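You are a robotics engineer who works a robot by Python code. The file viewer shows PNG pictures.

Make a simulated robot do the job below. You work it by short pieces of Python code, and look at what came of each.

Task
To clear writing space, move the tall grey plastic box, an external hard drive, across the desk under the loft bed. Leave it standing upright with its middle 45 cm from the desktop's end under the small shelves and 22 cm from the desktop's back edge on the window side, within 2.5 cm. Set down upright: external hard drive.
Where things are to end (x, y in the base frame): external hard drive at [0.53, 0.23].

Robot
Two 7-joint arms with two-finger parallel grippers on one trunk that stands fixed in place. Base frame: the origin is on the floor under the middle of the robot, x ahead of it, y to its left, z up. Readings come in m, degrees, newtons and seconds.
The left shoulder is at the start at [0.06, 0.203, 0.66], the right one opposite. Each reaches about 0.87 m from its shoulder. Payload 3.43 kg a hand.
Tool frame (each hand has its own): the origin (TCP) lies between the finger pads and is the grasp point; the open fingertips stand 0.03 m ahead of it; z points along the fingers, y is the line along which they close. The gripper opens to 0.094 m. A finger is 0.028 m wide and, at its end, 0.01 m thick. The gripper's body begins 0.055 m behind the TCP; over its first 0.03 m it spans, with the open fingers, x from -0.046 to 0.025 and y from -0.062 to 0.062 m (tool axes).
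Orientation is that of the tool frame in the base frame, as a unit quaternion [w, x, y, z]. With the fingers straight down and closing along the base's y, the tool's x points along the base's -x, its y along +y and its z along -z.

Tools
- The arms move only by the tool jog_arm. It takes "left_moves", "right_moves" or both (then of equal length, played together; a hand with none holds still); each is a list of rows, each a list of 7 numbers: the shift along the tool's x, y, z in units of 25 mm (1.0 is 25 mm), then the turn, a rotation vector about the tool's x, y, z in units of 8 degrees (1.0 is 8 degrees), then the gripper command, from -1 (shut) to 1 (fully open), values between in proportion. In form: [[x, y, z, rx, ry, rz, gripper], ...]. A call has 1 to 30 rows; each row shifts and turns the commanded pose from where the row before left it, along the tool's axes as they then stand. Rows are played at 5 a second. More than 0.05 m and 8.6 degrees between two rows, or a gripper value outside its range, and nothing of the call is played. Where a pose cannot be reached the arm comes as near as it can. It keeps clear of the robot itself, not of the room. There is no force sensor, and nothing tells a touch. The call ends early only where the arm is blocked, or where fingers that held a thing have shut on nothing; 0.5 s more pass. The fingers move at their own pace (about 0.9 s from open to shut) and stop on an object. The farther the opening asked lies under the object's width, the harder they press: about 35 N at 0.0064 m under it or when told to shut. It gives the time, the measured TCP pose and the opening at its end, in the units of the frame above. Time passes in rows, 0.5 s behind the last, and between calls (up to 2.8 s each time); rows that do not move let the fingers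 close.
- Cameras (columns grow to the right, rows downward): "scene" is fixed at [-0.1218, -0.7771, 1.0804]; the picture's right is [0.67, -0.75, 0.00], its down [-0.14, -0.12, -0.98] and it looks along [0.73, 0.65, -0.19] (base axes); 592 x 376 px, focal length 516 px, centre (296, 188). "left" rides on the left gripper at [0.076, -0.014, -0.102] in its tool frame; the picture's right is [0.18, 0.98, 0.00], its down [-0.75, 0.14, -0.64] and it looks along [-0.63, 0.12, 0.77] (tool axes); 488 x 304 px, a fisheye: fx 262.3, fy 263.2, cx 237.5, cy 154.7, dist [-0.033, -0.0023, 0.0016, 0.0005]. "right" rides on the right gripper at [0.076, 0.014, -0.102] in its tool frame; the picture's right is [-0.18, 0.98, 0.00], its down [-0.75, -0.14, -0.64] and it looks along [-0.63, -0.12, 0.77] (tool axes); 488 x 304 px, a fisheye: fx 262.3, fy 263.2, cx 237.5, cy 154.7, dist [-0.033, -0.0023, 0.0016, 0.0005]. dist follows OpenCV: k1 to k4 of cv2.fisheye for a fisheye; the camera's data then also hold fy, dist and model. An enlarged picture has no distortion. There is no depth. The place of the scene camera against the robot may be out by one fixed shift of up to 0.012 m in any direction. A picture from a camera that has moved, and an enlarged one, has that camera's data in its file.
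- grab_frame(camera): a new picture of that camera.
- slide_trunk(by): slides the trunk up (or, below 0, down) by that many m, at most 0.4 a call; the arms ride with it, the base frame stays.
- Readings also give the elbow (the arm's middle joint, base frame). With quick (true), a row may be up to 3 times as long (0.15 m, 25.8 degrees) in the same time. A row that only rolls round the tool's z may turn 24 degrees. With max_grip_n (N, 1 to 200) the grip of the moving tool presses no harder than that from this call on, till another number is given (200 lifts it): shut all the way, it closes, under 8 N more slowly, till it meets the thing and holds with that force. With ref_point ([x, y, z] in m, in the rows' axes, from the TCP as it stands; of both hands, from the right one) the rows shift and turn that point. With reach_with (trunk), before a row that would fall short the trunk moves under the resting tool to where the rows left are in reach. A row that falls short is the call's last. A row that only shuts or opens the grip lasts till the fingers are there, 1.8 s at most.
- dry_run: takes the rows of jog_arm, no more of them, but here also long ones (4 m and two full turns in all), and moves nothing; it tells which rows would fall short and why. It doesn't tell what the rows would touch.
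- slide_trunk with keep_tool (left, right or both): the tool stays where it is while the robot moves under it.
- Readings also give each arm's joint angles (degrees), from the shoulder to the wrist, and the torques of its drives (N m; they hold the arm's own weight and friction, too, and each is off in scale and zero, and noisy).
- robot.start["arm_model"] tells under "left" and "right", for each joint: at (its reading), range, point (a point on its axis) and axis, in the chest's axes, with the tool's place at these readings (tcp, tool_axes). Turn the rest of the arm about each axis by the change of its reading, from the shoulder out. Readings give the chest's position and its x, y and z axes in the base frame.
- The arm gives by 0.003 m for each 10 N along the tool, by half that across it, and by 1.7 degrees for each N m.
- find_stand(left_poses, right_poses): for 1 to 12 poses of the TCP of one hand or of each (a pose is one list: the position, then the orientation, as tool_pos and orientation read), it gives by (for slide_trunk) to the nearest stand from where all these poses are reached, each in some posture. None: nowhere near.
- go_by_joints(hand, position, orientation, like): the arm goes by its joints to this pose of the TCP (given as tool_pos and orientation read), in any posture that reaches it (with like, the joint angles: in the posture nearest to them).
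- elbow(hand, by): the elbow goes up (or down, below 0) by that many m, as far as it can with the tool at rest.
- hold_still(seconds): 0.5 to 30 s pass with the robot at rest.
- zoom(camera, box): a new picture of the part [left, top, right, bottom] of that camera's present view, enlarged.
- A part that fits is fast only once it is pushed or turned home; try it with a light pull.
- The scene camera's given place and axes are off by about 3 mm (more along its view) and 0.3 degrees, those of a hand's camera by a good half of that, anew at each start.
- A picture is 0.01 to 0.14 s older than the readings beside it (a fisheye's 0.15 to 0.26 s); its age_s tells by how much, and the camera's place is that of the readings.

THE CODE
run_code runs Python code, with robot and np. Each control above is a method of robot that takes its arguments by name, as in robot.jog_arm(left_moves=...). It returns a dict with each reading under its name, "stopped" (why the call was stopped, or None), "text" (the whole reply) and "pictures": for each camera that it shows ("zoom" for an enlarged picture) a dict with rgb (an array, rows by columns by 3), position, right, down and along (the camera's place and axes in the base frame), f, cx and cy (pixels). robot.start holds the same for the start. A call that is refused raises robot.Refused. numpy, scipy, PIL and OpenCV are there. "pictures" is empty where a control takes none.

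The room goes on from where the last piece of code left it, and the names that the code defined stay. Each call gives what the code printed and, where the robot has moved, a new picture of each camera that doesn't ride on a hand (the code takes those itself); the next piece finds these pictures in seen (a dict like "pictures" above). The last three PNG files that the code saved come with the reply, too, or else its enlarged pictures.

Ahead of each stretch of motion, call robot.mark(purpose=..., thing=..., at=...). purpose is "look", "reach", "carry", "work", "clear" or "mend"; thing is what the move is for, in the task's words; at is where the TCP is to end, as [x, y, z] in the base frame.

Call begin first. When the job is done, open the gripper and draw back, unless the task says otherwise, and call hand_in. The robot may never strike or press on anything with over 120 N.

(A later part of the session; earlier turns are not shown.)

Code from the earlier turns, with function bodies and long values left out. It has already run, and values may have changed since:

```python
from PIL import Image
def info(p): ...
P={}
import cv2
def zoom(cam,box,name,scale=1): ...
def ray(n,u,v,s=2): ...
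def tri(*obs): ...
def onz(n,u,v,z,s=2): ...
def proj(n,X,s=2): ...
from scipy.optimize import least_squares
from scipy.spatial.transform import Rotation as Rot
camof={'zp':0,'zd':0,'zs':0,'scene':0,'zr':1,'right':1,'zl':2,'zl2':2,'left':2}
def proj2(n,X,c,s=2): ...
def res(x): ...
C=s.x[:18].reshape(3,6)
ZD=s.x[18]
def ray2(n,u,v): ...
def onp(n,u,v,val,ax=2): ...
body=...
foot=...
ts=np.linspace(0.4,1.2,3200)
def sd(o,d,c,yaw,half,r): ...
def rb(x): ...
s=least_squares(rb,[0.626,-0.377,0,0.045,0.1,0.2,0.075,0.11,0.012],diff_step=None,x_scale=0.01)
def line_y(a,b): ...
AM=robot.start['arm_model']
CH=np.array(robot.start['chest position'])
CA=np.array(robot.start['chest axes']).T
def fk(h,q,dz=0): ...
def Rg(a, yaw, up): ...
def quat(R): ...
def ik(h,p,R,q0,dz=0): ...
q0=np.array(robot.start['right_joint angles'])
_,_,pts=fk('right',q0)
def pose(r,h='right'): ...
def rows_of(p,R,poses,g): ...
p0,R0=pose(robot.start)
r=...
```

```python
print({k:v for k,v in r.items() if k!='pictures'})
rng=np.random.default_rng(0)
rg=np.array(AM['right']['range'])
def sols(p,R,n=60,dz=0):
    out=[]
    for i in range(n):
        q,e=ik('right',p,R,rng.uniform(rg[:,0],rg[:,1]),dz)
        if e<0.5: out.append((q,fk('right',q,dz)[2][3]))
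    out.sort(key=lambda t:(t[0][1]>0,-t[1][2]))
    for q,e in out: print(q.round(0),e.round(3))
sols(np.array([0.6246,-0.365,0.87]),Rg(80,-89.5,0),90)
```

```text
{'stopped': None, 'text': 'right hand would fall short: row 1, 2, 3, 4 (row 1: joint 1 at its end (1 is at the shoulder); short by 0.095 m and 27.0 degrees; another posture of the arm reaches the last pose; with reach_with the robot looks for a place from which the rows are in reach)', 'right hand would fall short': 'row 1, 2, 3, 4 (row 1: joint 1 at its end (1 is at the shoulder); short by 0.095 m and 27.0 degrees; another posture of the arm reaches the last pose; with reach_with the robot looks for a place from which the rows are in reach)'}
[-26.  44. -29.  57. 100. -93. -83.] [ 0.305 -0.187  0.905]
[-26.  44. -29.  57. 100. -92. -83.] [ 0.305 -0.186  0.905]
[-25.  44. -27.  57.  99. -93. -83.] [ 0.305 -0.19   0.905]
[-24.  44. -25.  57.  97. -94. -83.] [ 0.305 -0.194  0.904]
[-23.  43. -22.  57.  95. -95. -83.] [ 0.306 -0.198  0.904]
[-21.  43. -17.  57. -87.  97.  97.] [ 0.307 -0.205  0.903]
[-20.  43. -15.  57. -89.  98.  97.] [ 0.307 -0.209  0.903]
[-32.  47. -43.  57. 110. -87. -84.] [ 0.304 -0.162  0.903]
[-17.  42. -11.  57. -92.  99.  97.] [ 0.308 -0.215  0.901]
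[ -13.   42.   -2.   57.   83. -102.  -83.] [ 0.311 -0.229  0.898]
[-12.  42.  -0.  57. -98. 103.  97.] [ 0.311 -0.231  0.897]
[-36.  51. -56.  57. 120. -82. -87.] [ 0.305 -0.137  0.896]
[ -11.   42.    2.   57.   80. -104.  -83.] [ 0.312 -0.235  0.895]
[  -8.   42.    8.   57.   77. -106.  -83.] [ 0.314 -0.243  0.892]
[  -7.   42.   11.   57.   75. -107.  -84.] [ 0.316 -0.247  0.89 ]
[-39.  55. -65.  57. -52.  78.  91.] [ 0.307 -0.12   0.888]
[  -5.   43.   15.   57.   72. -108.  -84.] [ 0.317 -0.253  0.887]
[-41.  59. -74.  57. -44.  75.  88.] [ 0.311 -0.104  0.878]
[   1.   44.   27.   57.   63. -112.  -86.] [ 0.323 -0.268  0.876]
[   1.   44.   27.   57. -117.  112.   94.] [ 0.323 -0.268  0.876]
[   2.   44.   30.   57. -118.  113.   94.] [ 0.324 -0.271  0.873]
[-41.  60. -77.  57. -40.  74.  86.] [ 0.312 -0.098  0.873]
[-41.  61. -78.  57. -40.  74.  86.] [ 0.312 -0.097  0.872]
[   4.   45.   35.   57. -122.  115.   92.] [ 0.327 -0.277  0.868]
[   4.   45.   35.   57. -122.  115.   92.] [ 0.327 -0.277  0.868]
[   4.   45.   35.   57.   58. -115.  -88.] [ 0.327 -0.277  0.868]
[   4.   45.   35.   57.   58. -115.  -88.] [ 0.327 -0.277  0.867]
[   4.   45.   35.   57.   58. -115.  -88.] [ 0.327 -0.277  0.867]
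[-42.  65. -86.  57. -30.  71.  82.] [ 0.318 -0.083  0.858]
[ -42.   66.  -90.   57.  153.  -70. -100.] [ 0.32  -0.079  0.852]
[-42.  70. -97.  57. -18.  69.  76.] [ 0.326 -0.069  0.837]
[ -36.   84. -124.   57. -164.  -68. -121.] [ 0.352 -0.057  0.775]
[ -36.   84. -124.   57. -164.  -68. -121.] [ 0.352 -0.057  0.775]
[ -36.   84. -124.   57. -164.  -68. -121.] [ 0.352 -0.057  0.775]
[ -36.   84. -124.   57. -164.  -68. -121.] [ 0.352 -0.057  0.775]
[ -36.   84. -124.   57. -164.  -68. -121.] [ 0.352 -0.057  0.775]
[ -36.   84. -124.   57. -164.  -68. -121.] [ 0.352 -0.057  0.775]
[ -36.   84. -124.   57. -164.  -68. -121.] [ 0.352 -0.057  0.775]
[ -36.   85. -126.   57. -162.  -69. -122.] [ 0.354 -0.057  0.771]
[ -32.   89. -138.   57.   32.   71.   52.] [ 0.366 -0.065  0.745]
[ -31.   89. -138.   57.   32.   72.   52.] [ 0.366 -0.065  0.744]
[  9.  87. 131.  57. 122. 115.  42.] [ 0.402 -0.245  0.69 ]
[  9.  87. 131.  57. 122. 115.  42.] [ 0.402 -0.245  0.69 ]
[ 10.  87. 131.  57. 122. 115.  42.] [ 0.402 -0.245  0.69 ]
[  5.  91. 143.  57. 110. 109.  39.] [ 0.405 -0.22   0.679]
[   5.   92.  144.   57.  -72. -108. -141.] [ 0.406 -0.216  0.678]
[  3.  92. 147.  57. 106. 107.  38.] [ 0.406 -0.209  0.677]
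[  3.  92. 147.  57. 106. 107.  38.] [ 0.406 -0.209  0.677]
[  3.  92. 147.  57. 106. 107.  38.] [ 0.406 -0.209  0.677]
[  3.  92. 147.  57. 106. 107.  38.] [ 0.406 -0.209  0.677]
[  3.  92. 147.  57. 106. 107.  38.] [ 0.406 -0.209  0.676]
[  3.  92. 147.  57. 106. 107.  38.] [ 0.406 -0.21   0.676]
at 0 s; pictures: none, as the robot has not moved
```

```python
zoom('scene',[0,150,260,376],'zc',2); camof['zc']=0
zoom('right',[0,0,250,170],'zrc',2); camof['zrc']=1
zoom('left',[0,0,140,100],'zlc',2); camof['zlc']=2
```

```text
{'position': array([-0.1218, -0.7771,  1.0804]), 'right': array([ 0.6658, -0.7462,  0.    ]), 'down': array([-0.139 , -0.124 , -0.9825]), 'along': array([ 0.7331,  0.6541, -0.1862]), 'f': 859.4, 'cx': 492.5, 'cy': 63.2, 'age_s': 0.085, 'rgb': (376, 592, 3)}
{'position': array([ 0.1668, -0.4087,  1.0523]), 'right': array([ 1.841e-01,  9.829e-01, -1.000e-04]), 'down': array([ 0.7538, -0.1411,  0.6417]), 'along': array([ 0.6308, -0.1182, -0.7669]), 'f': 218.7, 'cx': 468.8, 'cy': 468.8, 'age_s': 0.187, 'rgb': (488, 488, 3)}
{'position': array([0.2278, 0.0586, 1.0516]), 'right': array([-1.837e-01,  9.830e-01, -8.000e-04]), 'down': array([0.7531, 0.1413, 0.6426]), 'along': array([ 0.6317,  0.1175, -0.7663]), 'f': 253.9, 'cx': 544.3, 'cy': 544.3, 'age_s': 0.234, 'rgb': (488, 488, 3)}
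at 0 s; pictures: zc.png, zrc.png, zlc.png
```

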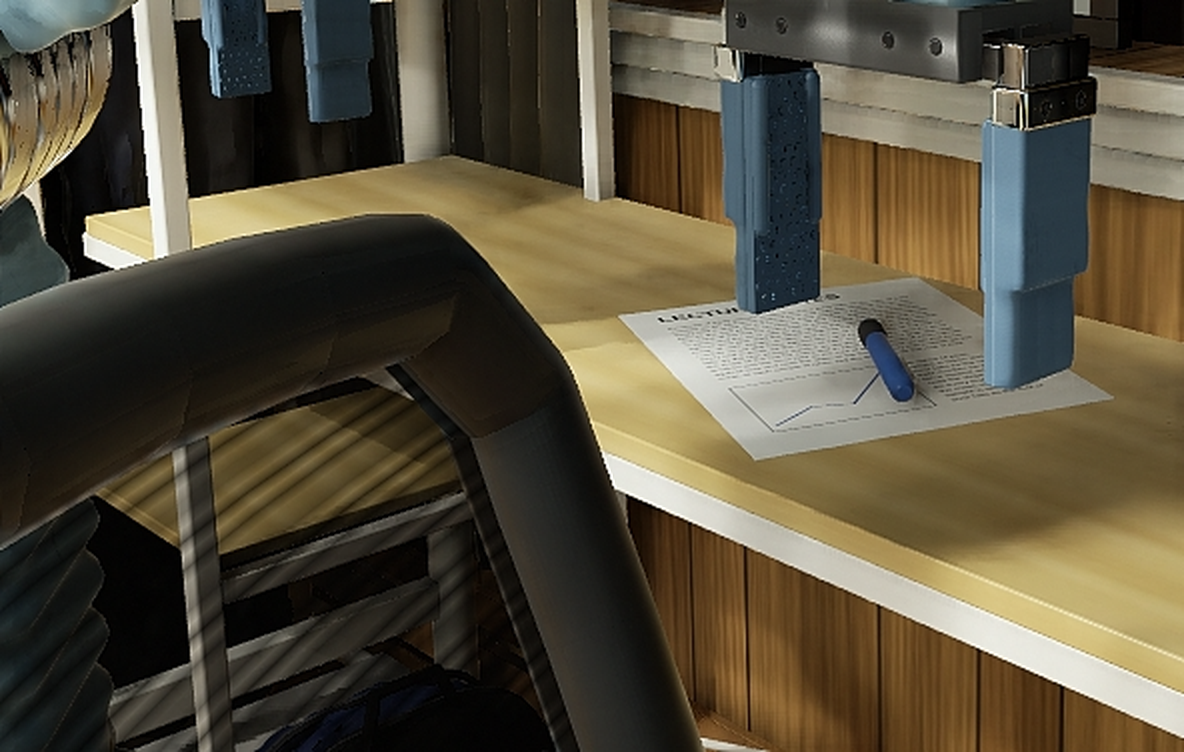

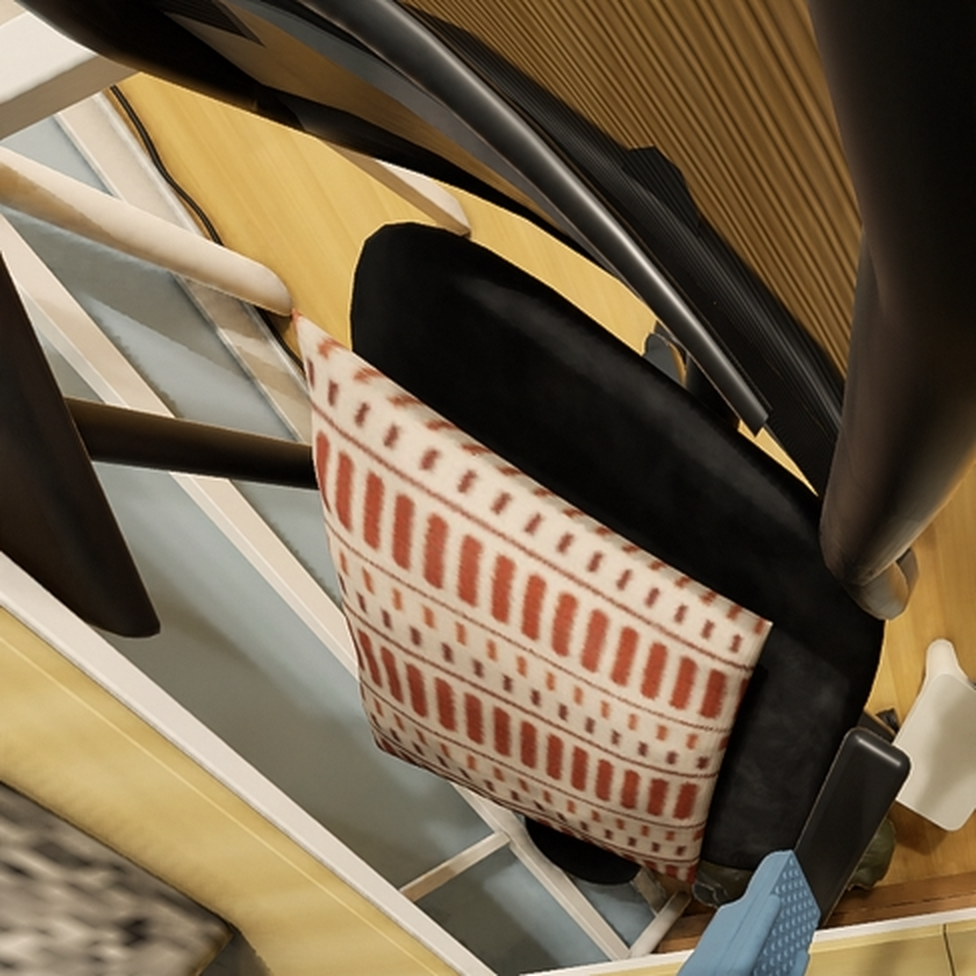

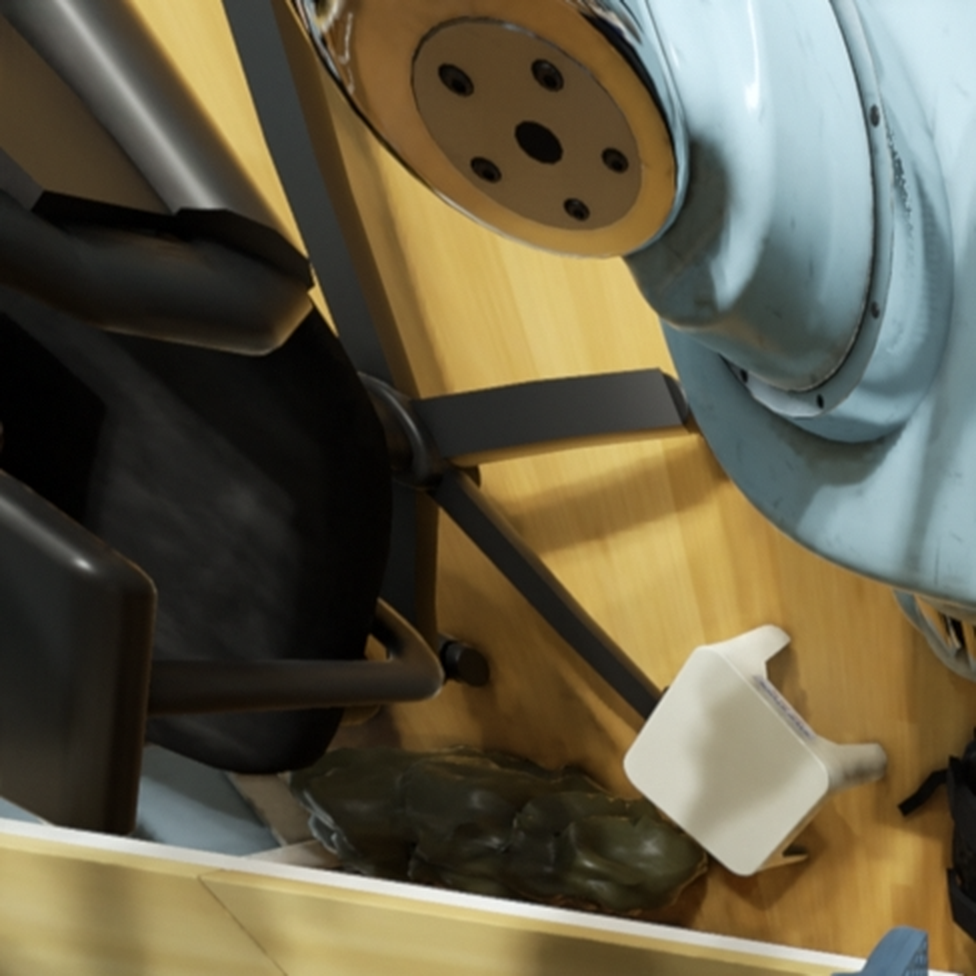

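```python
for uv in [(430,270),(540,420),(630,720)]:
    o,d=ray2('zc',*uv)
    for t in (0.25,0.28,0.31,0.34,0.37,0.40,0.43):
        X=o+t*d; print(uv,t,X.round(3),proj('zrc',X).round(0))
print(tri(('zrc',880,615),('zlc',290,320)))
```

```text
(430, 270) 0.25 [ 0.009 -0.566  1.014] [2498. 1972.]
(430, 270) 0.28 [ 0.023 -0.541  1.006] [2675. 2264.]
(430, 270) 0.31 [ 0.038 -0.516  0.998] [3008. 2815.]
(430, 270) 0.34 [ 0.052 -0.491  0.99 ] [3875. 4248.]
(430, 270) 0.37 [ 0.067 -0.466  0.983] [11675. 17145.]
(430, 270) 0.4 [ 0.081 -0.441  0.975] [-1327. -4353.]
(430, 270) 0.43 [ 0.095 -0.415  0.967] [  531. -1281.]
(540, 420) 0.25 [ 0.017 -0.579  0.993] [3882. 2862.]
(540, 420) 0.28 [ 0.032 -0.555  0.983] [6172. 4833.]
(540, 420) 0.31 [ 0.048 -0.532  0.972] [-84673. -73368.]
(540, 420) 0.34 [ 0.063 -0.508  0.962] [-2343. -2496.]
(540, 420) 0.37 [ 0.079 -0.484  0.952] [-367. -796.]
(540, 420) 0.4 [ 0.094 -0.461  0.941] [ 312. -211.]
(540, 420) 0.43 [ 0.109 -0.437  0.931] [656.  85.]
(630, 720) 0.25 [ 0.016 -0.599  0.956] [-76916. -53233.]
(630, 720) 0.28 [ 0.031 -0.577  0.941] [-3313. -2407.]
(630, 720) 0.31 [ 0.046 -0.556  0.926] [-983. -798.]
(630, 720) 0.34 [ 0.061 -0.535  0.911] [-174. -239.]
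(630, 720) 0.37 [ 0.077 -0.514  0.897] [238.  45.]
(630, 720) 0.4 [ 0.092 -0.493  0.882] [486. 217.]
(630, 720) 0.43 [ 0.107 -0.472  0.867] [653. 332.]
(array([ 0.1736, -0.4697,  0.4971]), [0.0162, 0.0162])
at 0 s; pictures: none, as the robot has not moved
```

```python
zoom('right',[60,0,430,110],'zr2',2); camof['zr2']=1
zoom('left',[0,0,250,170],'zl3',2); camof['zl3']=2
zoom('scene',[0,0,260,260],'ze',2); camof['ze']=0
```

```text
{'position': array([ 0.1668, -0.4087,  1.0523]), 'right': array([ 1.841e-01,  9.829e-01, -1.000e-04]), 'down': array([ 0.7538, -0.1411,  0.6417]), 'along': array([ 0.6308, -0.1182, -0.7669]), 'f': 228.3, 'cx': 227.3, 'cy': 367.6, 'age_s': 0.187, 'rgb': (488, 488, 3)}
{'position': array([0.2278, 0.0586, 1.0516]), 'right': array([-1.837e-01,  9.830e-01, -8.000e-04]), 'down': array([0.7531, 0.1413, 0.6426]), 'along': array([ 0.6317,  0.1175, -0.7663]), 'f': 218.7, 'cx': 468.8, 'cy': 468.8, 'age_s': 0.234, 'rgb': (488, 488, 3)}
{'position': array([-0.1218, -0.7771,  1.0804]), 'right': array([ 0.6658, -0.7462,  0.    ]), 'down': array([-0.139 , -0.124 , -0.9825]), 'along': array([ 0.7331,  0.6541, -0.1862]), 'f': 747.0, 'cx': 428.1, 'cy': 271.9, 'age_s': 0.085, 'rgb': (376, 592, 3)}
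at 0 s; pictures: zr2.png, zl3.png, ze.png
```

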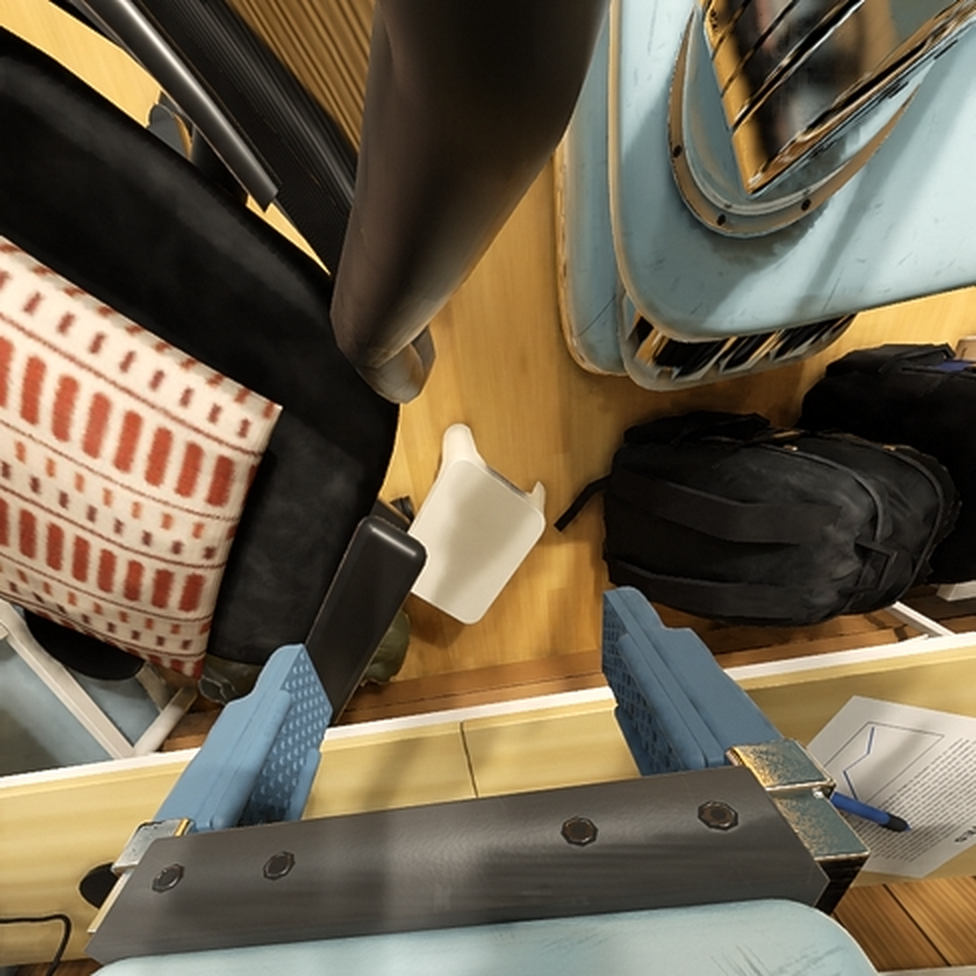

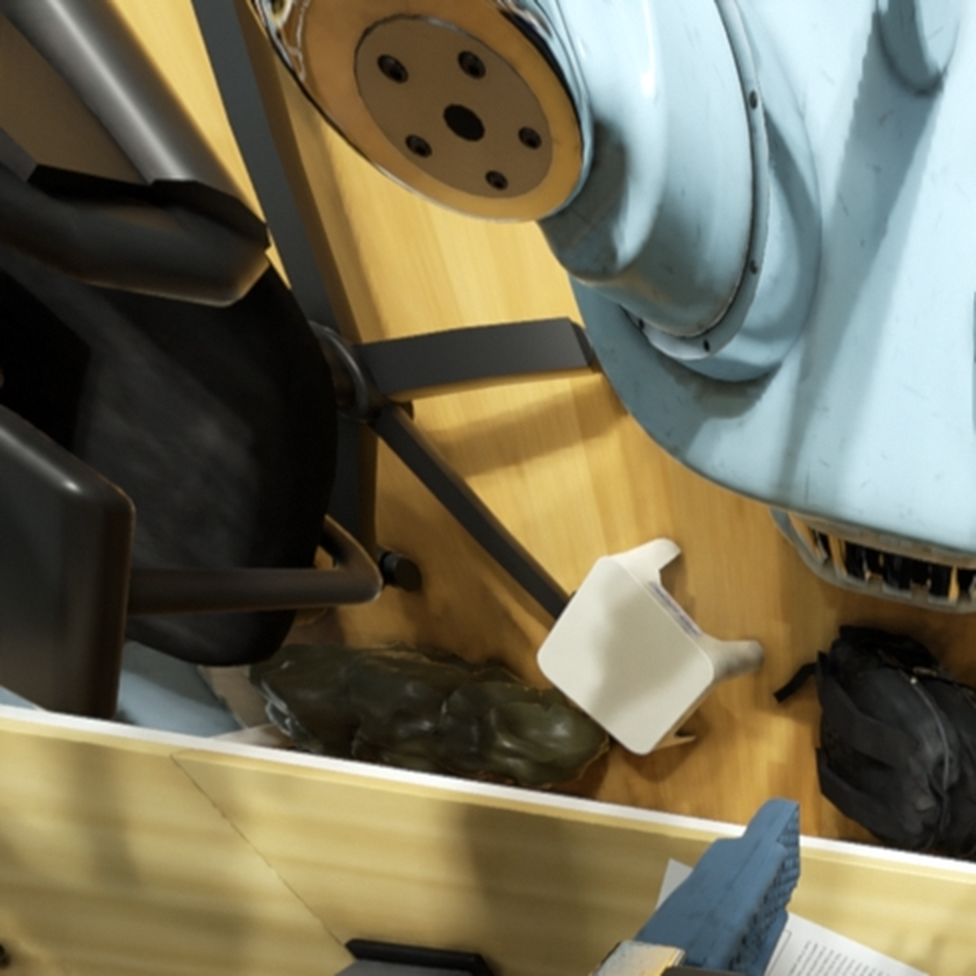

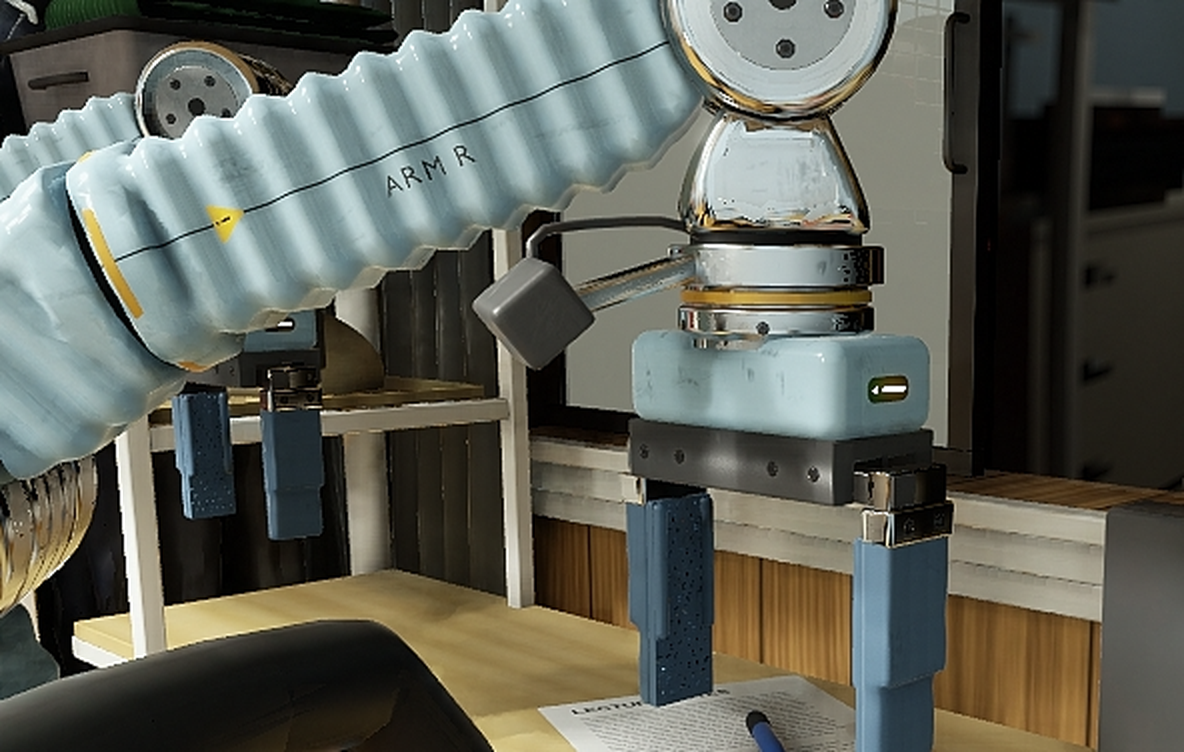

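```python
from scipy.spatial import cKDTree
def projN(n,X):
    p=P[n]; c=C[camof[n]]; d=(X-p['position']-c[:3])@Rot.from_rotvec(c[3:]).as_matrix()
    z=d@p['along']; return np.c_[p['cx']+p['f']*(d@p['right'])/z,p['cy']+p['f']*(d@p['down'])/z]*2,z
def inpoly(uv,poly):
    poly=np.array(poly,np.float32); return np.array([cv2.pointPolygonTest(poly,(float(u),float(v)),False)>=0 for u,v in uv])
G=np.mgrid[0.0:0.22:0.004,-0.56:-0.3:0.004,0.8:1.03:0.004].reshape(3,-1).T
uv,_=projN('zc',G); G=G[inpoly(uv,[(0,308),(160,258),(370,213),(430,215),(470,240),(570,360),(702,752),(575,752),(470,440),(390,368),(190,440),(0,548)])]
uv,z=projN('zr2',G); m=inpoly(uv,[(420,-400),(378,0),(360,150),(330,310),(360,370),(430,325),(555,150),(610,0),(680,-400)])&(z>0)
CHAIR=G[m]
for z in np.arange(0.82,1.0,0.02):
    g=CHAIR[abs(CHAIR[:,2]-z)<0.005]
    if len(g): print(round(z,2),g.min(0).round(3),g.max(0).round(3))
# continue the top bar away to the back right, and the post downward
ext=[np.array([0.095,-0.40,0.965])+t*np.array([-0.65,-0.76,0]) for t in np.arange(0,0.3,0.01)]
TREE=cKDTree(np.r_[CHAIR,ext])
def chair_d(q,dz=0):
    _,_,pt=fk('right',q,dz); s_=np.linspace(0,1,25)[:,None]
    top=pt[1]+(pt[2]-pt[1])/np.linalg.norm(pt[2]-pt[1])*0.30
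    L=np.r_[pt[1]+(top-pt[1])*s_,top+(pt[3]-top)*s_,pt[3]+(pt[4]-pt[3])*s_,pt[4]+(pt[5]-pt[4])*s_]
    return TREE.query(L)[0].min()
print('start',chair_d(q0))
for q3 in (90,27,-40,-90):
    q=q0.copy(); q[1]=0; q[2]=q3; print(q3,chair_d(q),chair_d(q,0.035),fk('right',q)[2][3].round(3))
print(proj('ze',pts[3]),proj('ze',pts[4]),proj('ze',pts[5]))
```

```text
0.82 [ 0.136 -0.432  0.816] [ 0.156 -0.396  0.824]
0.84 [ 0.12  -0.448  0.836] [ 0.156 -0.392  0.844]
0.86 [ 0.12  -0.44   0.856] [ 0.156 -0.384  0.864]
0.88 [ 0.116 -0.432  0.876] [ 0.152 -0.38   0.884]
0.9 [ 0.112 -0.424  0.896] [ 0.148 -0.38   0.904]
0.92 [ 0.108 -0.42   0.916] [ 0.148 -0.376  0.924]
0.94 [ 0.108 -0.416  0.936] [ 0.14  -0.376  0.944]
0.96 [ 0.12  -0.404  0.956] [ 0.128 -0.384  0.964]
start 0.14455203995712684
90 0.08187830810561983 0.09390999999418868 [ 0.094 -0.307  0.988]
27 0.03130551491382851 0.06360031326715852 [ 0.089 -0.342  0.975]
-40 0.03492288546251244 0.06899640851479888 [ 0.051 -0.354  0.971]
-90 0.08512943810160256 0.09390999999418868 [ 0.028 -0.335  0.978]
[-61.88563021 498.557277  ] [172.15437453 275.88962901] [792.02750903  23.60916108]
at 0 s; pictures: none, as the robot has not moved
```

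```python
A=80; YAW0=-89.5; ZG=0.865
RG=Rg(A,YAW0,0); PG=np.array([0.6245,-0.364,ZG]); PPRE=PG-RG[:,2]*0.092
print(PPRE)
qL=np.array(robot.start['left_joint angles']); pL,RL,ptL=fk('left',qL)
def handpts(p,R):
    H=[[x,y,z] for x in(-.014,.014) for y in(-.06,-.047,.047,.06) for z in(0.03,0,-.03)]+[[x,y,z] for x in(-.046,0,.025) for y in(-.062,-.03,0,.03,.062) for z in(-.055,-.1)]+[[.1,.014,-.11],[.085,.014,-.095]]
    return np.array(H)@R.T+p
LT=cKDTree(np.r_[handpts(pL,RL)])
def boxd(X,c,h):
    q=np.abs(X-c)-h; return (np.linalg.norm(np.maximum(q,0),axis=1)+np.minimum(q.max(1),0)).min()
def evalpath(qa,qb,n=25,show=False):
    out=[]
    for s_ in np.linspace(0,1,n):
        q=qa+(qb-qa)*s_; p,R,pt=fk('right',q); H=handpts(p,R)
        fa=pt[3]+(pt[5]-pt[3])*np.linspace(0,1,12)[:,None]
        out.append([chair_d(q),boxd(H,np.array([.6246,-.3776,.84]),np.array([.0225,.0505,.102])),H[:,2].min()-ZD,LT.query(fa)[0].min(),TREE.query(H)[0].min()])
        if show: print(round(s_,2),'tcp',p.round(3),'z',R[:,2].round(2),'el',pt[3].round(3),'wr',pt[5].round(3),np.round(out[-1],3))
    return np.min(out,0).round(3)
for seed in ([-25,45,-10,57,-90,105,97],[-35,48,-30,57,-80,100,97],[-45,55,-55,57,-60,90,93],[-50,62,-75,57,-45,85,88],[-52,70,-95,57,-25,80,80]):
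    q,e=ik('right',PPRE,RG,np.array(seed,float)); print(q.round(0),round(e,2),fk('right',q)[2][3].round(3),evalpath(q0,q))
    if seed[0]==-45: qpre=q
evalpath(q0,qpre,13,True)
```

```text
[ 0.62370936 -0.27340114  0.88097563]
[-25.  49. -11.  49. -90. 107.  94.] 0.01 [ 0.318 -0.165  0.888] [ 0.035 -0.022  0.048  0.173  0.084]
[-32.  51. -29.  49. -77. 101.  94.] 0.01 [ 0.312 -0.14   0.89 ] [ 0.033 -0.021  0.027  0.151  0.084]
[-41.  56. -54.  49. -58.  92.  90.] 0.01 [ 0.306 -0.101  0.881] [ 0.027 -0.022 -0.01   0.119  0.084]
[-44.  63. -72.  49. -42.  87.  85.] 0.01 [ 0.307 -0.073  0.865] [ 0.023 -0.022 -0.041  0.103  0.084]
[-46.  71. -91.  49. -22.  82.  78.] 0.01 [ 0.314 -0.049  0.838] [ 0.015 -0.02  -0.074  0.103  0.084]
0.0 tcp [ 0.244 -0.423  0.951] z [-0.  0. -1.] el [ 0.038 -0.232  1.004] wr [ 0.244 -0.423  1.156] [0.145 0.319 0.185 0.342 0.084]
0.08 tcp [ 0.253 -0.463  0.932] z [-0.01  0.02 -1.  ] el [ 0.043 -0.273  0.998] wr [ 0.254 -0.468  1.137] [0.114 0.297 0.164 0.369 0.093]
0.17 tcp [ 0.272 -0.497  0.906] z [-0.04  0.03 -1.  ] el [ 0.059 -0.307  0.99 ] wr [ 0.28  -0.504  1.111] [0.079 0.266 0.138 0.387 0.104]
0.25 tcp [ 0.3   -0.522  0.877] z [-0.09  0.02 -1.  ] el [ 0.085 -0.334  0.979] wr [ 0.318 -0.526  1.081] [0.046 0.234 0.108 0.397 0.123]
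0.33 tcp [ 0.334 -0.537  0.847] z [-0.16 -0.02 -0.99] el [ 0.118 -0.35   0.968] wr [ 0.366 -0.533  1.05 ] [0.027 0.198 0.073 0.398 0.156]
0.42 tcp [ 0.373 -0.541  0.821] z [-0.23 -0.09 -0.97] el [ 0.156 -0.355  0.956] wr [ 0.419 -0.523  1.02 ] [0.036 0.163 0.041 0.39  0.196]
0.5 tcp [ 0.413 -0.536  0.801] z [-0.29 -0.19 -0.94] el [ 0.195 -0.347  0.945] wr [ 0.473 -0.496  0.993] [0.061 0.125 0.015 0.373 0.238]
0.58 tcp [ 0.455 -0.521  0.788] z [-0.33 -0.33 -0.88] el [ 0.232 -0.328  0.934] wr [ 0.523 -0.454  0.969] [ 0.092  0.074 -0.003  0.346  0.263]
0.67 tcp [ 0.496 -0.496  0.785] z [-0.34 -0.48 -0.81] el [ 0.265 -0.297  0.923] wr [ 0.566 -0.397  0.951] [ 0.127  0.021 -0.01   0.311  0.289]
0.75 tcp [ 0.537 -0.461  0.794] z [-0.31 -0.65 -0.7 ] el [ 0.29  -0.256  0.913] wr [ 0.6   -0.328  0.936] [ 0.162 -0.019 -0.     0.269  0.318]
0.83 tcp [ 0.574 -0.413  0.813] z [-0.24 -0.8  -0.55] el [ 0.307 -0.208  0.903] wr [ 0.622 -0.249  0.927] [ 0.194 -0.022  0.026  0.223  0.351]
0.92 tcp [ 0.604 -0.351  0.843] z [-0.13 -0.92 -0.38] el [ 0.312 -0.156  0.893] wr [ 0.63  -0.163  0.92 ] [ 0.223 -0.004  0.055  0.172  0.386]
1.0 tcp [ 0.624 -0.273  0.881] z [ 0.01 -0.98 -0.17] el [ 0.306 -0.101  0.881] wr [ 0.622 -0.072  0.917] [0.244 0.033 0.065 0.119 0.424]
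at 0 s; pictures: none, as the robot has not moved
```

```python
from scipy.optimize import minimize
import time
def legs(qm,qp):
    Q=np.r_[q0+(qm-q0)*np.linspace(0,1,12)[:,None],qm+(qp-qm)*np.linspace(0,1,10)[1:,None]]
    F=[fk('right',q) for q in Q]; return Q,F
s25=np.linspace(0,1,10)[:,None]
def resid(x):
    qm=x; Q,F=legs(qm,qpre); r=[]
    L=0;Aa=0
    for i,(p,R,pt) in enumerate(F):
        top=pt[1]+(pt[2]-pt[1])/np.linalg.norm(pt[2]-pt[1])*0.30
        Lk=np.r_[pt[2]+(top-pt[2])*s25,top+(pt[3]-top)*s25,pt[3]+(pt[4]-pt[3])*s25,pt[4]+(pt[5]-pt[4])*s25]
        H=handpts(p,R)
        r+= [60*max(0,0.085-TREE.query(Lk)[0].min()),30*max(0,0.035-boxd(H,np.array([.6246,-.3776,.84]),np.array([.0225,.0505,.102]))),
             30*max(0,0.06-(H[:,2].min()-ZD)),30*max(0,0.11-LT.query(Lk)[0].min()),30*max(0,0.08-TREE.query(H)[0].min()),10*max(0,pt[5][2]-1.17),30*max(0,0.08-LT.query(H)[0].min())]
        if i: L+=np.linalg.norm(p-F[i-1][0]); Aa+=Rot.from_matrix(R.T@F[i-1][1]).magnitude()
    r+=[2*L,0.25*Aa,0.002*(np.linalg.norm(qm-q0)+np.linalg.norm(qpre-qm))]
    return np.array(r)
qpre,_=ik('right',PPRE,RG,np.array([-35,52,-38,49,-70,98,93.]))
for seed in ([-60,25,-70,70,-40,100,20],[-40,10,-50,90,-30,100,0],[-80,35,-90,70,-30,90,40]):
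    t=time.time(); s=least_squares(resid,np.array(seed,float),bounds=(rg[:,0]+3,rg[:,1]-3),diff_step=1e-3,max_nfev=40,x_scale=10)
    print(s.x.round(0),s.cost,s.fun[-3]/2,np.degrees(s.fun[-2]*4),evalpath(q0,s.x),evalpath(s.x,qpre),time.time()-t); qm=s.x
print(np.linalg.norm(PPRE-p0),np.degrees(Rot.from_matrix(R0.T@RG).magnitude()))
evalpath(q0,qm,11,True);evalpath(qm,qpre,9,True)
```

```text
[-52.   1. -10.  78. -55. 111.  42.] 0.8875884226608896 0.5295853198427292 124.43926041637285 [0.082 0.197 0.164 0.178 0.084] [0.087 0.026 0.065 0.139 0.24 ] 6.708751201629639
[-52.   0. -10.  78. -54. 109.  42.] 0.8890315141052416 0.5282082322971761 124.48850269440693 [0.082 0.197 0.164 0.18  0.084] [0.086 0.026 0.065 0.139 0.243] 6.432140111923218
[-52.   1. -10.  78. -55. 111.  43.] 0.8876533457513475 0.5296803091337863 124.40395906042848 [0.082 0.197 0.164 0.177 0.084] [0.087 0.026 0.065 0.139 0.241] 6.147433519363403
0.4142883878564448 114.14507993996345
0.0 tcp [ 0.244 -0.423  0.951] z [-0.  0. -1.] el [ 0.038 -0.232  1.004] wr [ 0.244 -0.423  1.156] [0.145 0.319 0.185 0.342 0.084]
0.1 tcp [ 0.25  -0.423  0.949] z [-0.   -0.01 -1.  ] el [ 0.027 -0.251  1.001] wr [ 0.25  -0.42   1.154] [0.136 0.31  0.182 0.362 0.092]
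0.2 tcp [ 0.261 -0.421  0.945] z [-0.01 -0.04 -1.  ] el [ 0.022 -0.271  0.997] wr [ 0.262 -0.414  1.15 ] [0.128 0.295 0.177 0.374 0.094]
0.3 tcp [ 0.276 -0.417  0.942] z [-0.01 -0.07 -1.  ] el [ 0.023 -0.288  0.993] wr [ 0.278 -0.402  1.147] [0.116 0.277 0.172 0.378 0.101]
0.4 tcp [ 0.295 -0.408  0.941] z [-0.01 -0.11 -0.99] el [ 0.029 -0.303  0.99 ] wr [ 0.296 -0.384  1.144] [0.105 0.256 0.168 0.374 0.113]
0.5 tcp [ 0.315 -0.393  0.941] z [ 0.01 -0.17 -0.99] el [ 0.039 -0.314  0.987] wr [ 0.314 -0.358  1.143] [0.095 0.234 0.165 0.36  0.131]
0.6 tcp [ 0.336 -0.373  0.944] z [ 0.03 -0.23 -0.97] el [ 0.052 -0.319  0.986] wr [ 0.329 -0.325  1.143] [0.088 0.214 0.164 0.338 0.154]
0.7 tcp [ 0.356 -0.346  0.949] z [ 0.08 -0.3  -0.95] el [ 0.065 -0.319  0.986] wr [ 0.34  -0.284  1.144] [0.085 0.201 0.166 0.308 0.182]
0.8 tcp [ 0.372 -0.314  0.958] z [ 0.14 -0.37 -0.92] el [ 0.078 -0.315  0.987] wr [ 0.343 -0.238  1.146] [0.083 0.201 0.172 0.266 0.2  ]
0.9 tcp [ 0.383 -0.276  0.971] z [ 0.23 -0.43 -0.87] el [ 0.087 -0.305  0.99 ] wr [ 0.337 -0.187  1.149] [0.083 0.197 0.183 0.221 0.219]
1.0 tcp [ 0.388 -0.234  0.986] z [ 0.33 -0.49 -0.81] el [ 0.093 -0.292  0.993] wr [ 0.32  -0.135  1.153] [0.087 0.208 0.199 0.177 0.241]
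0.0 tcp [ 0.388 -0.234  0.986] z [ 0.33 -0.49 -0.81] el [ 0.093 -0.292  0.993] wr [ 0.32  -0.135  1.153] [0.087 0.208 0.199 0.177 0.241]
0.12 tcp [ 0.424 -0.236  0.976] z [ 0.28 -0.56 -0.78] el [ 0.12  -0.265  0.995] wr [ 0.367 -0.12   1.136] [0.103 0.168 0.189 0.156 0.265]
0.25 tcp [ 0.459 -0.24   0.964] z [ 0.23 -0.64 -0.73] el [ 0.148 -0.239  0.993] wr [ 0.412 -0.108  1.114] [0.124 0.131 0.178 0.145 0.288]
0.38 tcp [ 0.491 -0.246  0.951] z [ 0.18 -0.72 -0.67] el [ 0.176 -0.215  0.986] wr [ 0.454 -0.098  1.089] [0.149 0.097 0.166 0.142 0.312]
0.5 tcp [ 0.521 -0.253  0.938] z [ 0.13 -0.79 -0.6 ] el [ 0.205 -0.193  0.975] wr [ 0.494 -0.09   1.06 ] [0.171 0.068 0.156 0.146 0.335]
0.62 tcp [ 0.549 -0.26   0.924] z [ 0.09 -0.86 -0.51] el [ 0.233 -0.173  0.959] wr [ 0.531 -0.084  1.028] [0.191 0.047 0.146 0.143 0.357]
0.75 tcp [ 0.576 -0.266  0.91 ] z [ 0.05 -0.91 -0.41] el [ 0.26  -0.155  0.939] wr [ 0.565 -0.079  0.994] [0.207 0.035 0.127 0.147 0.379]
0.88 tcp [ 0.6   -0.271  0.896] z [ 0.03 -0.96 -0.29] el [ 0.285 -0.139  0.915] wr [ 0.595 -0.075  0.956] [0.221 0.026 0.096 0.143 0.402]
1.0 tcp [ 0.624 -0.273  0.881] z [ 0.01 -0.98 -0.17] el [ 0.309 -0.126  0.888] wr [ 0.622 -0.072  0.917] [0.232 0.033 0.065 0.139 0.424]
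at 0 s; pictures: none, as the robot has not moved
```

```python
for z in (0.66,0.70):
    a_,b_=onp('zr2',425,565,z),onp('zr2',335,718,z); print(a_,b_,np.degrees(np.arctan2(*(b_-a_)[1::-1])))
    a_,b_=onp('zrc',5,270,z),onp('zrc',158,620,z); print(a_,b_,np.degrees(np.arctan2(*(b_-a_)[1::-1])))
print(tri(('zr2',420,542),('zlc',150,585)))
for z in (0.6,0.7): print('lumbar',[onp('zrc',u,v,z).round(3).tolist() for u,v in [(760,420),(640,270),(500,130),(360,10)]])
# arm radius
def dline(o,d,a,b):
    n=np.cross(d,b-a); n/=np.linalg.norm(n); return abs((a-o)@n)
for uv in [(100,520),(105,650),(68,265)]: print('upper arm r',dline(*ray2('zc',*uv),pts[1],pts[2]))
o,d=ray2('ze',97,480); print('elbow r',np.linalg.norm(np.cross(pts[3]-o,d)))
for zt in (0.965,0.975,0.99,1.0):
    print(zt,[onp('zc',u,v,zt).round(3).tolist() for u,v in [(400,213),(280,232),(160,258),(0,308)]])
for zt in (0.925,0.935,0.95):
    print(zt,[onp('zc',u,v,zt).round(3).tolist() for u,v in [(390,366),(190,440),(0,548)]])
zoom('right',[0,0,488,20],'zr3',2); camof['zr3']=1
```

```text
[ 0.2975 -0.4609  0.66  ] [ 0.4402 -0.5942  0.66  ] -43.04937597472397
[-0.0401 -0.8595  0.66  ] [ 0.0869 -0.9736  0.66  ] -41.93732284887269
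[ 0.2841 -0.4556  0.7   ] [ 0.4122 -0.5754  0.7   ] -43.082382447128566
[-0.019  -0.8136  0.7   ] [ 0.0951 -0.916   0.7   ] -41.90665511624702
(array([ 0.2863, -0.4604,  0.6542]), [0.0051, 0.0051])
lumbar [[0.066, -0.514, 0.6], [-0.001, -0.558, 0.6], [-0.054, -0.605, 0.6], [-0.092, -0.647, 0.6]]
lumbar [[0.088, -0.491, 0.7], [0.036, -0.525, 0.7], [-0.005, -0.562, 0.7], [-0.035, -0.595, 0.7]]
upper arm r 0.05509277942090003
upper arm r 0.04674966684522792
upper arm r 0.06477812682407429
elbow r 0.056542945413913165
0.965 [[0.124, -0.351, 0.965], [0.092, -0.347, 0.965], [0.06, -0.35, 0.965], [0.018, -0.367, 0.965]]
0.975 [[0.104, -0.389, 0.975], [0.074, -0.385, 0.975], [0.045, -0.388, 0.975], [0.007, -0.403, 0.975]]
0.99 [[0.072, -0.445, 0.99], [0.047, -0.442, 0.99], [0.022, -0.444, 0.99], [-0.011, -0.457, 0.99]]
1.0 [[0.052, -0.482, 1.0], [0.029, -0.479, 1.0], [0.007, -0.481, 1.0], [-0.022, -0.493, 1.0]]
0.925 [[0.115, -0.358, 0.925], [0.054, -0.372, 0.925], [0.001, -0.404, 0.925]]
0.935 [[0.1, -0.385, 0.935], [0.044, -0.399, 0.935], [-0.006, -0.428, 0.935]]
0.95 [[0.078, -0.426, 0.95], [0.027, -0.438, 0.95], [-0.017, -0.464, 0.95]]
{'position': array([ 0.1668, -0.4087,  1.0523]), 'right': array([ 1.841e-01,  9.829e-01, -1.000e-04]), 'down': array([ 0.7538, -0.1411,  0.6417]), 'along': array([ 0.6308, -0.1182, -0.7669]), 'f': 113.8, 'cx': 243.8, 'cy': 243.8, 'age_s': 0.187, 'rgb': (488, 488, 3)}
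at 0 s; pictures: zr3.png
```

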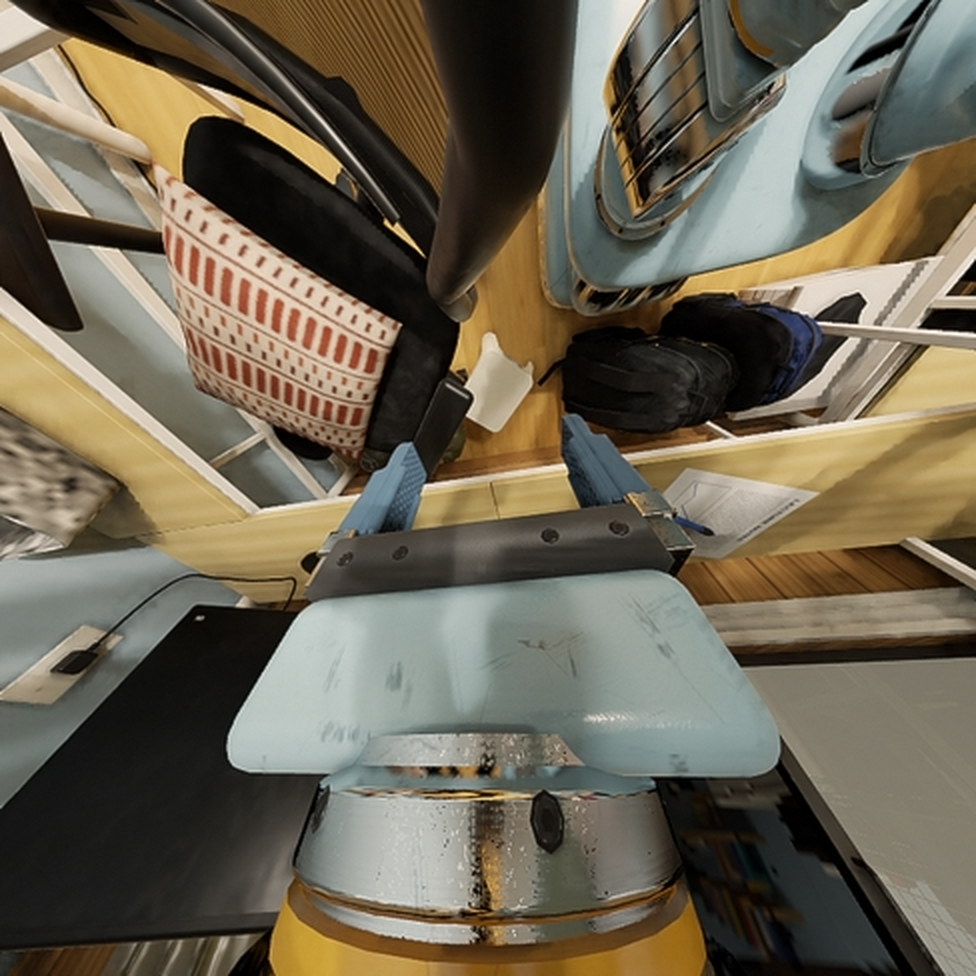

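```python
sph=rng.normal(size=(150,3)); sph/=np.linalg.norm(sph,axis=1)[:,None]
bar=np.concatenate([np.array([0.105,-0.398,0.952])+t*np.array([-0.9,-0.43,0.1])+0.022*sph for t in np.arange(0,0.2,0.01)])
TREE=cKDTree(np.r_[CHAIR,bar])
for qm_ in ([-52,1,-10,78,-55,111,43],[-62,1,-10,78,-55,108,45],[-52,1,0,78,-55,108,45],[-45,0,10,78,-55,108,45],[-40,-2,10,78,-55,108,45]):
    qm_=np.array(qm_,float)
    print(qm_,fk('right',qm_)[0].round(3),[ (round(min(chair_d(q0+(qm_-q0)*s_,dz) for s_ in np.linspace(0,1,21)),3),round(min(chair_d(qm_+(qpre-qm_)*s_,dz) for s_ in np.linspace(0,.3,11)),3)) for dz in (0,0.033)], np.linalg.norm(fk('right',qm_)[2][5]-ptL[5]).round(3))
```

```text
[-52.   1. -10.  78. -55. 111.  43.] [ 0.385 -0.235  0.987] [(np.float64(0.071), np.float64(0.082)), (np.float64(0.081), np.float64(0.085))] 0.208
[-62.   1. -10.  78. -55. 108.  45.] [ 0.374 -0.178  1.008] [(np.float64(0.072), np.float64(0.083)), (np.float64(0.079), np.float64(0.086))] 0.173
[-52.   1.   0.  78. -55. 108.  45.] [ 0.375 -0.178  1.008] [(np.float64(0.076), np.float64(0.083)), (np.float64(0.081), np.float64(0.085))] 0.173
[-45.   0.  10.  78. -55. 108.  45.] [ 0.364 -0.169  1.017] [(np.float64(0.078), np.float64(0.081)), (np.float64(0.081), np.float64(0.083))] 0.176
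[-40.  -2.  10.  78. -55. 108.  45.] [ 0.367 -0.205  1.015] [(np.float64(0.078), np.float64(0.078)), (np.float64(0.08), np.float64(0.08))] 0.203
at 0 s; pictures: none, as the robot has not moved
```

```python
def resid2(x):
    r=resid(x); n=(len(r)-3)//7
    for i in range(n): r[7*i]=3*max(0,r[7*i]-60*0.006)
    _,F=legs(x,qpre)
    return np.r_[r,[30*max(0,0.19-np.linalg.norm(f[2][5]-ptL[5])) for f in F]]
s=least_squares(resid2,np.array([-42,-1.5,10,78,-55,108,45.]),bounds=(rg[:,0]+5,rg[:,1]-5),diff_step=1e-3,max_nfev=50,x_scale=10)
qm=s.x; print(qm.round(1),qpre.round(1))
evalpath(q0,qm,11,True);evalpath(qm,qpre,11,True)
```

```text
[-37.1   0.4  11.2  76.8 -57.3 109.9  41.4] [-35.7  52.3 -37.9  49.3 -70.4  97.9  92.8]
0.0 tcp [ 0.244 -0.423  0.951] z [-0.  0. -1.] el [ 0.038 -0.232  1.004] wr [ 0.244 -0.423  1.156] [0.141 0.319 0.185 0.342 0.084]
0.1 tcp [ 0.253 -0.419  0.95 ] z [-0.01 -0.03 -1.  ] el [ 0.029 -0.249  1.001] wr [ 0.255 -0.414  1.155] [0.133 0.307 0.182 0.358 0.092]
0.2 tcp [ 0.266 -0.414  0.949] z [-0.01 -0.06 -1.  ] el [ 0.025 -0.265  0.998] wr [ 0.268 -0.4    1.154] [0.124 0.291 0.179 0.365 0.099]
0.3 tcp [ 0.282 -0.405  0.95 ] z [-0.   -0.11 -0.99] el [ 0.025 -0.281  0.995] wr [ 0.283 -0.382  1.153] [0.114 0.274 0.177 0.365 0.109]
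0.4 tcp [ 0.3   -0.392  0.951] z [ 0.01 -0.16 -0.99] el [ 0.03  -0.294  0.992] wr [ 0.297 -0.359  1.154] [0.104 0.256 0.176 0.357 0.123]
0.5 tcp [ 0.319 -0.375  0.955] z [ 0.05 -0.22 -0.97] el [ 0.038 -0.304  0.99 ] wr [ 0.309 -0.33   1.155] [0.095 0.239 0.176 0.341 0.141]
0.6 tcp [ 0.337 -0.353  0.961] z [ 0.09 -0.28 -0.95] el [ 0.048 -0.31   0.989] wr [ 0.318 -0.295  1.157] [0.087 0.226 0.179 0.318 0.164]
0.7 tcp [ 0.354 -0.325  0.97 ] z [ 0.16 -0.34 -0.93] el [ 0.059 -0.312  0.988] wr [ 0.322 -0.256  1.16 ] [0.082 0.221 0.185 0.287 0.188]
0.8 tcp [ 0.368 -0.292  0.981] z [ 0.24 -0.39 -0.89] el [ 0.07  -0.31   0.989] wr [ 0.318 -0.212  1.164] [0.079 0.212 0.194 0.25  0.208]
0.9 tcp [ 0.376 -0.254  0.995] z [ 0.34 -0.43 -0.84] el [ 0.08  -0.304  0.991] wr [ 0.307 -0.166  1.167] [0.079 0.215 0.208 0.211 0.23 ]
1.0 tcp [ 0.378 -0.212  1.011] z [ 0.44 -0.45 -0.77] el [ 0.087 -0.294  0.993] wr [ 0.287 -0.119  1.17 ] [0.081 0.234 0.225 0.175 0.252]
0.0 tcp [ 0.378 -0.212  1.011] z [ 0.44 -0.45 -0.77] el [ 0.087 -0.294  0.993] wr [ 0.287 -0.119  1.17 ] [0.081 0.234 0.225 0.175 0.252]
0.1 tcp [ 0.416 -0.217  0.995] z [ 0.39 -0.51 -0.77] el [ 0.114 -0.277  0.994] wr [ 0.337 -0.113  1.153] [0.089 0.194 0.209 0.16  0.273]
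0.2 tcp [ 0.45  -0.224  0.977] z [ 0.33 -0.56 -0.76] el [ 0.14  -0.259  0.992] wr [ 0.383 -0.108  1.133] [0.103 0.157 0.192 0.147 0.294]
0.3 tcp [ 0.481 -0.232  0.959] z [ 0.27 -0.63 -0.73] el [ 0.166 -0.242  0.987] wr [ 0.426 -0.103  1.109] [0.121 0.124 0.174 0.144 0.313]
0.4 tcp [ 0.509 -0.24   0.942] z [ 0.22 -0.69 -0.69] el [ 0.191 -0.224  0.98 ] wr [ 0.465 -0.099  1.084] [0.141 0.095 0.158 0.148 0.331]
0.5 tcp [ 0.534 -0.25   0.926] z [ 0.17 -0.75 -0.64] el [ 0.214 -0.207  0.97 ] wr [ 0.5   -0.095  1.057] [0.16  0.07  0.143 0.155 0.348]
0.6 tcp [ 0.556 -0.258  0.912] z [ 0.12 -0.81 -0.57] el [ 0.236 -0.19   0.958] wr [ 0.531 -0.092  1.029] [0.179 0.053 0.132 0.155 0.364]
0.7 tcp [ 0.575 -0.266  0.9  ] z [ 0.08 -0.87 -0.49] el [ 0.257 -0.173  0.943] wr [ 0.559 -0.088  1.001] [0.195 0.039 0.124 0.157 0.38 ]
0.8 tcp [ 0.593 -0.272  0.891] z [ 0.05 -0.92 -0.4 ] el [ 0.276 -0.157  0.927] wr [ 0.583 -0.084  0.973] [0.208 0.028 0.106 0.156 0.395]
0.9 tcp [ 0.609 -0.274  0.885] z [ 0.02 -0.96 -0.29] el [ 0.293 -0.141  0.908] wr [ 0.604 -0.078  0.944] [0.221 0.025 0.084 0.146 0.409]
1.0 tcp [ 0.624 -0.273  0.881] z [ 0.01 -0.98 -0.17] el [ 0.309 -0.126  0.888] wr [ 0.622 -0.072  0.917] [0.232 0.033 0.065 0.139 0.424]
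at 0 s; pictures: none, as the robot has not moved
```

```python
PPRE=PG-RG[:,2]*0.098
qpre,e=ik('right',PPRE,RG,qpre); print(qpre.round(1),e)
fl=lambda v:[float(x) for x in v]
pm,Rm,_=fk('right',qm)
robot.mark(purpose='reach',thing='external hard drive',at=fl(PG))
r=robot.go_by_joints(hand='right',position=fl(pm),orientation=fl(quat(Rm)),like=fl(qm)); print(r['text'])
if r['stopped'] is None and np.abs(np.array(r['right_joint angles'])-qm).max()<15:
    r=robot.go_by_joints(hand='right',position=fl(PPRE),orientation=fl(quat(RG)),like=fl(qpre)); print(r['text'])
def grab(c,name):
    p=robot.grab_frame(camera=c)['pictures'][c]; P[name]=p
    im=Image.fromarray(p['rgb']); im.resize((im.width*2,im.height*2),Image.LANCZOS).save(name+'.png')
grab('right','r1')
```

```text
[-35.9  52.8 -37.8  48.4 -70.2  98.6  92.4] 0.0011802458598865729
t: 4.2
left_tool_pos: [0.3046, 0.0728, 0.9511]
left_orientation: [0.0, 0.0, 1.0, -0.001]
left_opening: 0.094
left_joint angles: [-49.6, 6.2, 0.8, 74.8, -13.9, 114.2, 46.4]
left_joint torques: [-3.49, -6.44, 2.6, -6.95, 0.13, -0.06, -0.01]
left_elbow: [0.1057, 0.2632, 0.9951]
right_tool_pos: [0.3778, -0.2129, 1.0119]
right_orientation: [0.267, 0.13, 0.933, -0.203]
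right_opening: 0.094
right_joint angles: [-30.7, 0.5, 17.9, 75.9, -57.5, 110.3, 40.9]
right_joint torques: [-1.48, -3.43, 2.33, -4.81, -0.63, -0.12, 0.0]
right_elbow: [0.0882, -0.2944, 0.9919]
trunk travel left (down, up): [-0.215, 0.035]
chest position: [0.0019, -0.0004, 0.6595]
chest axes: [[1.0, 0.0, -0.0013], [0.0, 1.0, 0.0002], [0.0013, -0.0002, 1.0]]
t: 6.5
left_tool_pos: [0.3033, 0.0728, 0.9512]
left_orientation: [0.0, 0.0, 1.0, -0.001]
left_opening: 0.094
left_joint angles: [-49.7, 6.0, 0.9, 75.0, -14.0, 114.1, 46.5]
left_joint torques: [-3.08, -6.85, 2.26, -6.83, 0.16, -0.07, -0.01]
left_elbow: [0.1041, 0.265, 0.9961]
right_tool_pos: [0.6239, -0.2676, 0.8803]
right_orientation: [0.455, 0.541, 0.544, -0.452]
right_opening: 0.094
right_joint angles: [-36.2, 52.9, -38.8, 48.0, -69.4, 98.4, 92.0]
right_joint torques: [-6.12, -16.13, -1.36, -5.8, -1.17, 0.1, 0.01]
right_elbow: [0.3094, -0.1244, 0.8862]
trunk travel left (down, up): [-0.215, 0.035]
chest position: [0.0008, 0.0, 0.6593]
chest axes: [[1.0, 0.0, -0.0023], [0.0, 1.0, -0.0002], [0.0023, 0.0002, 1.0]]
at 6 s; pictures: scene, r1.png
```

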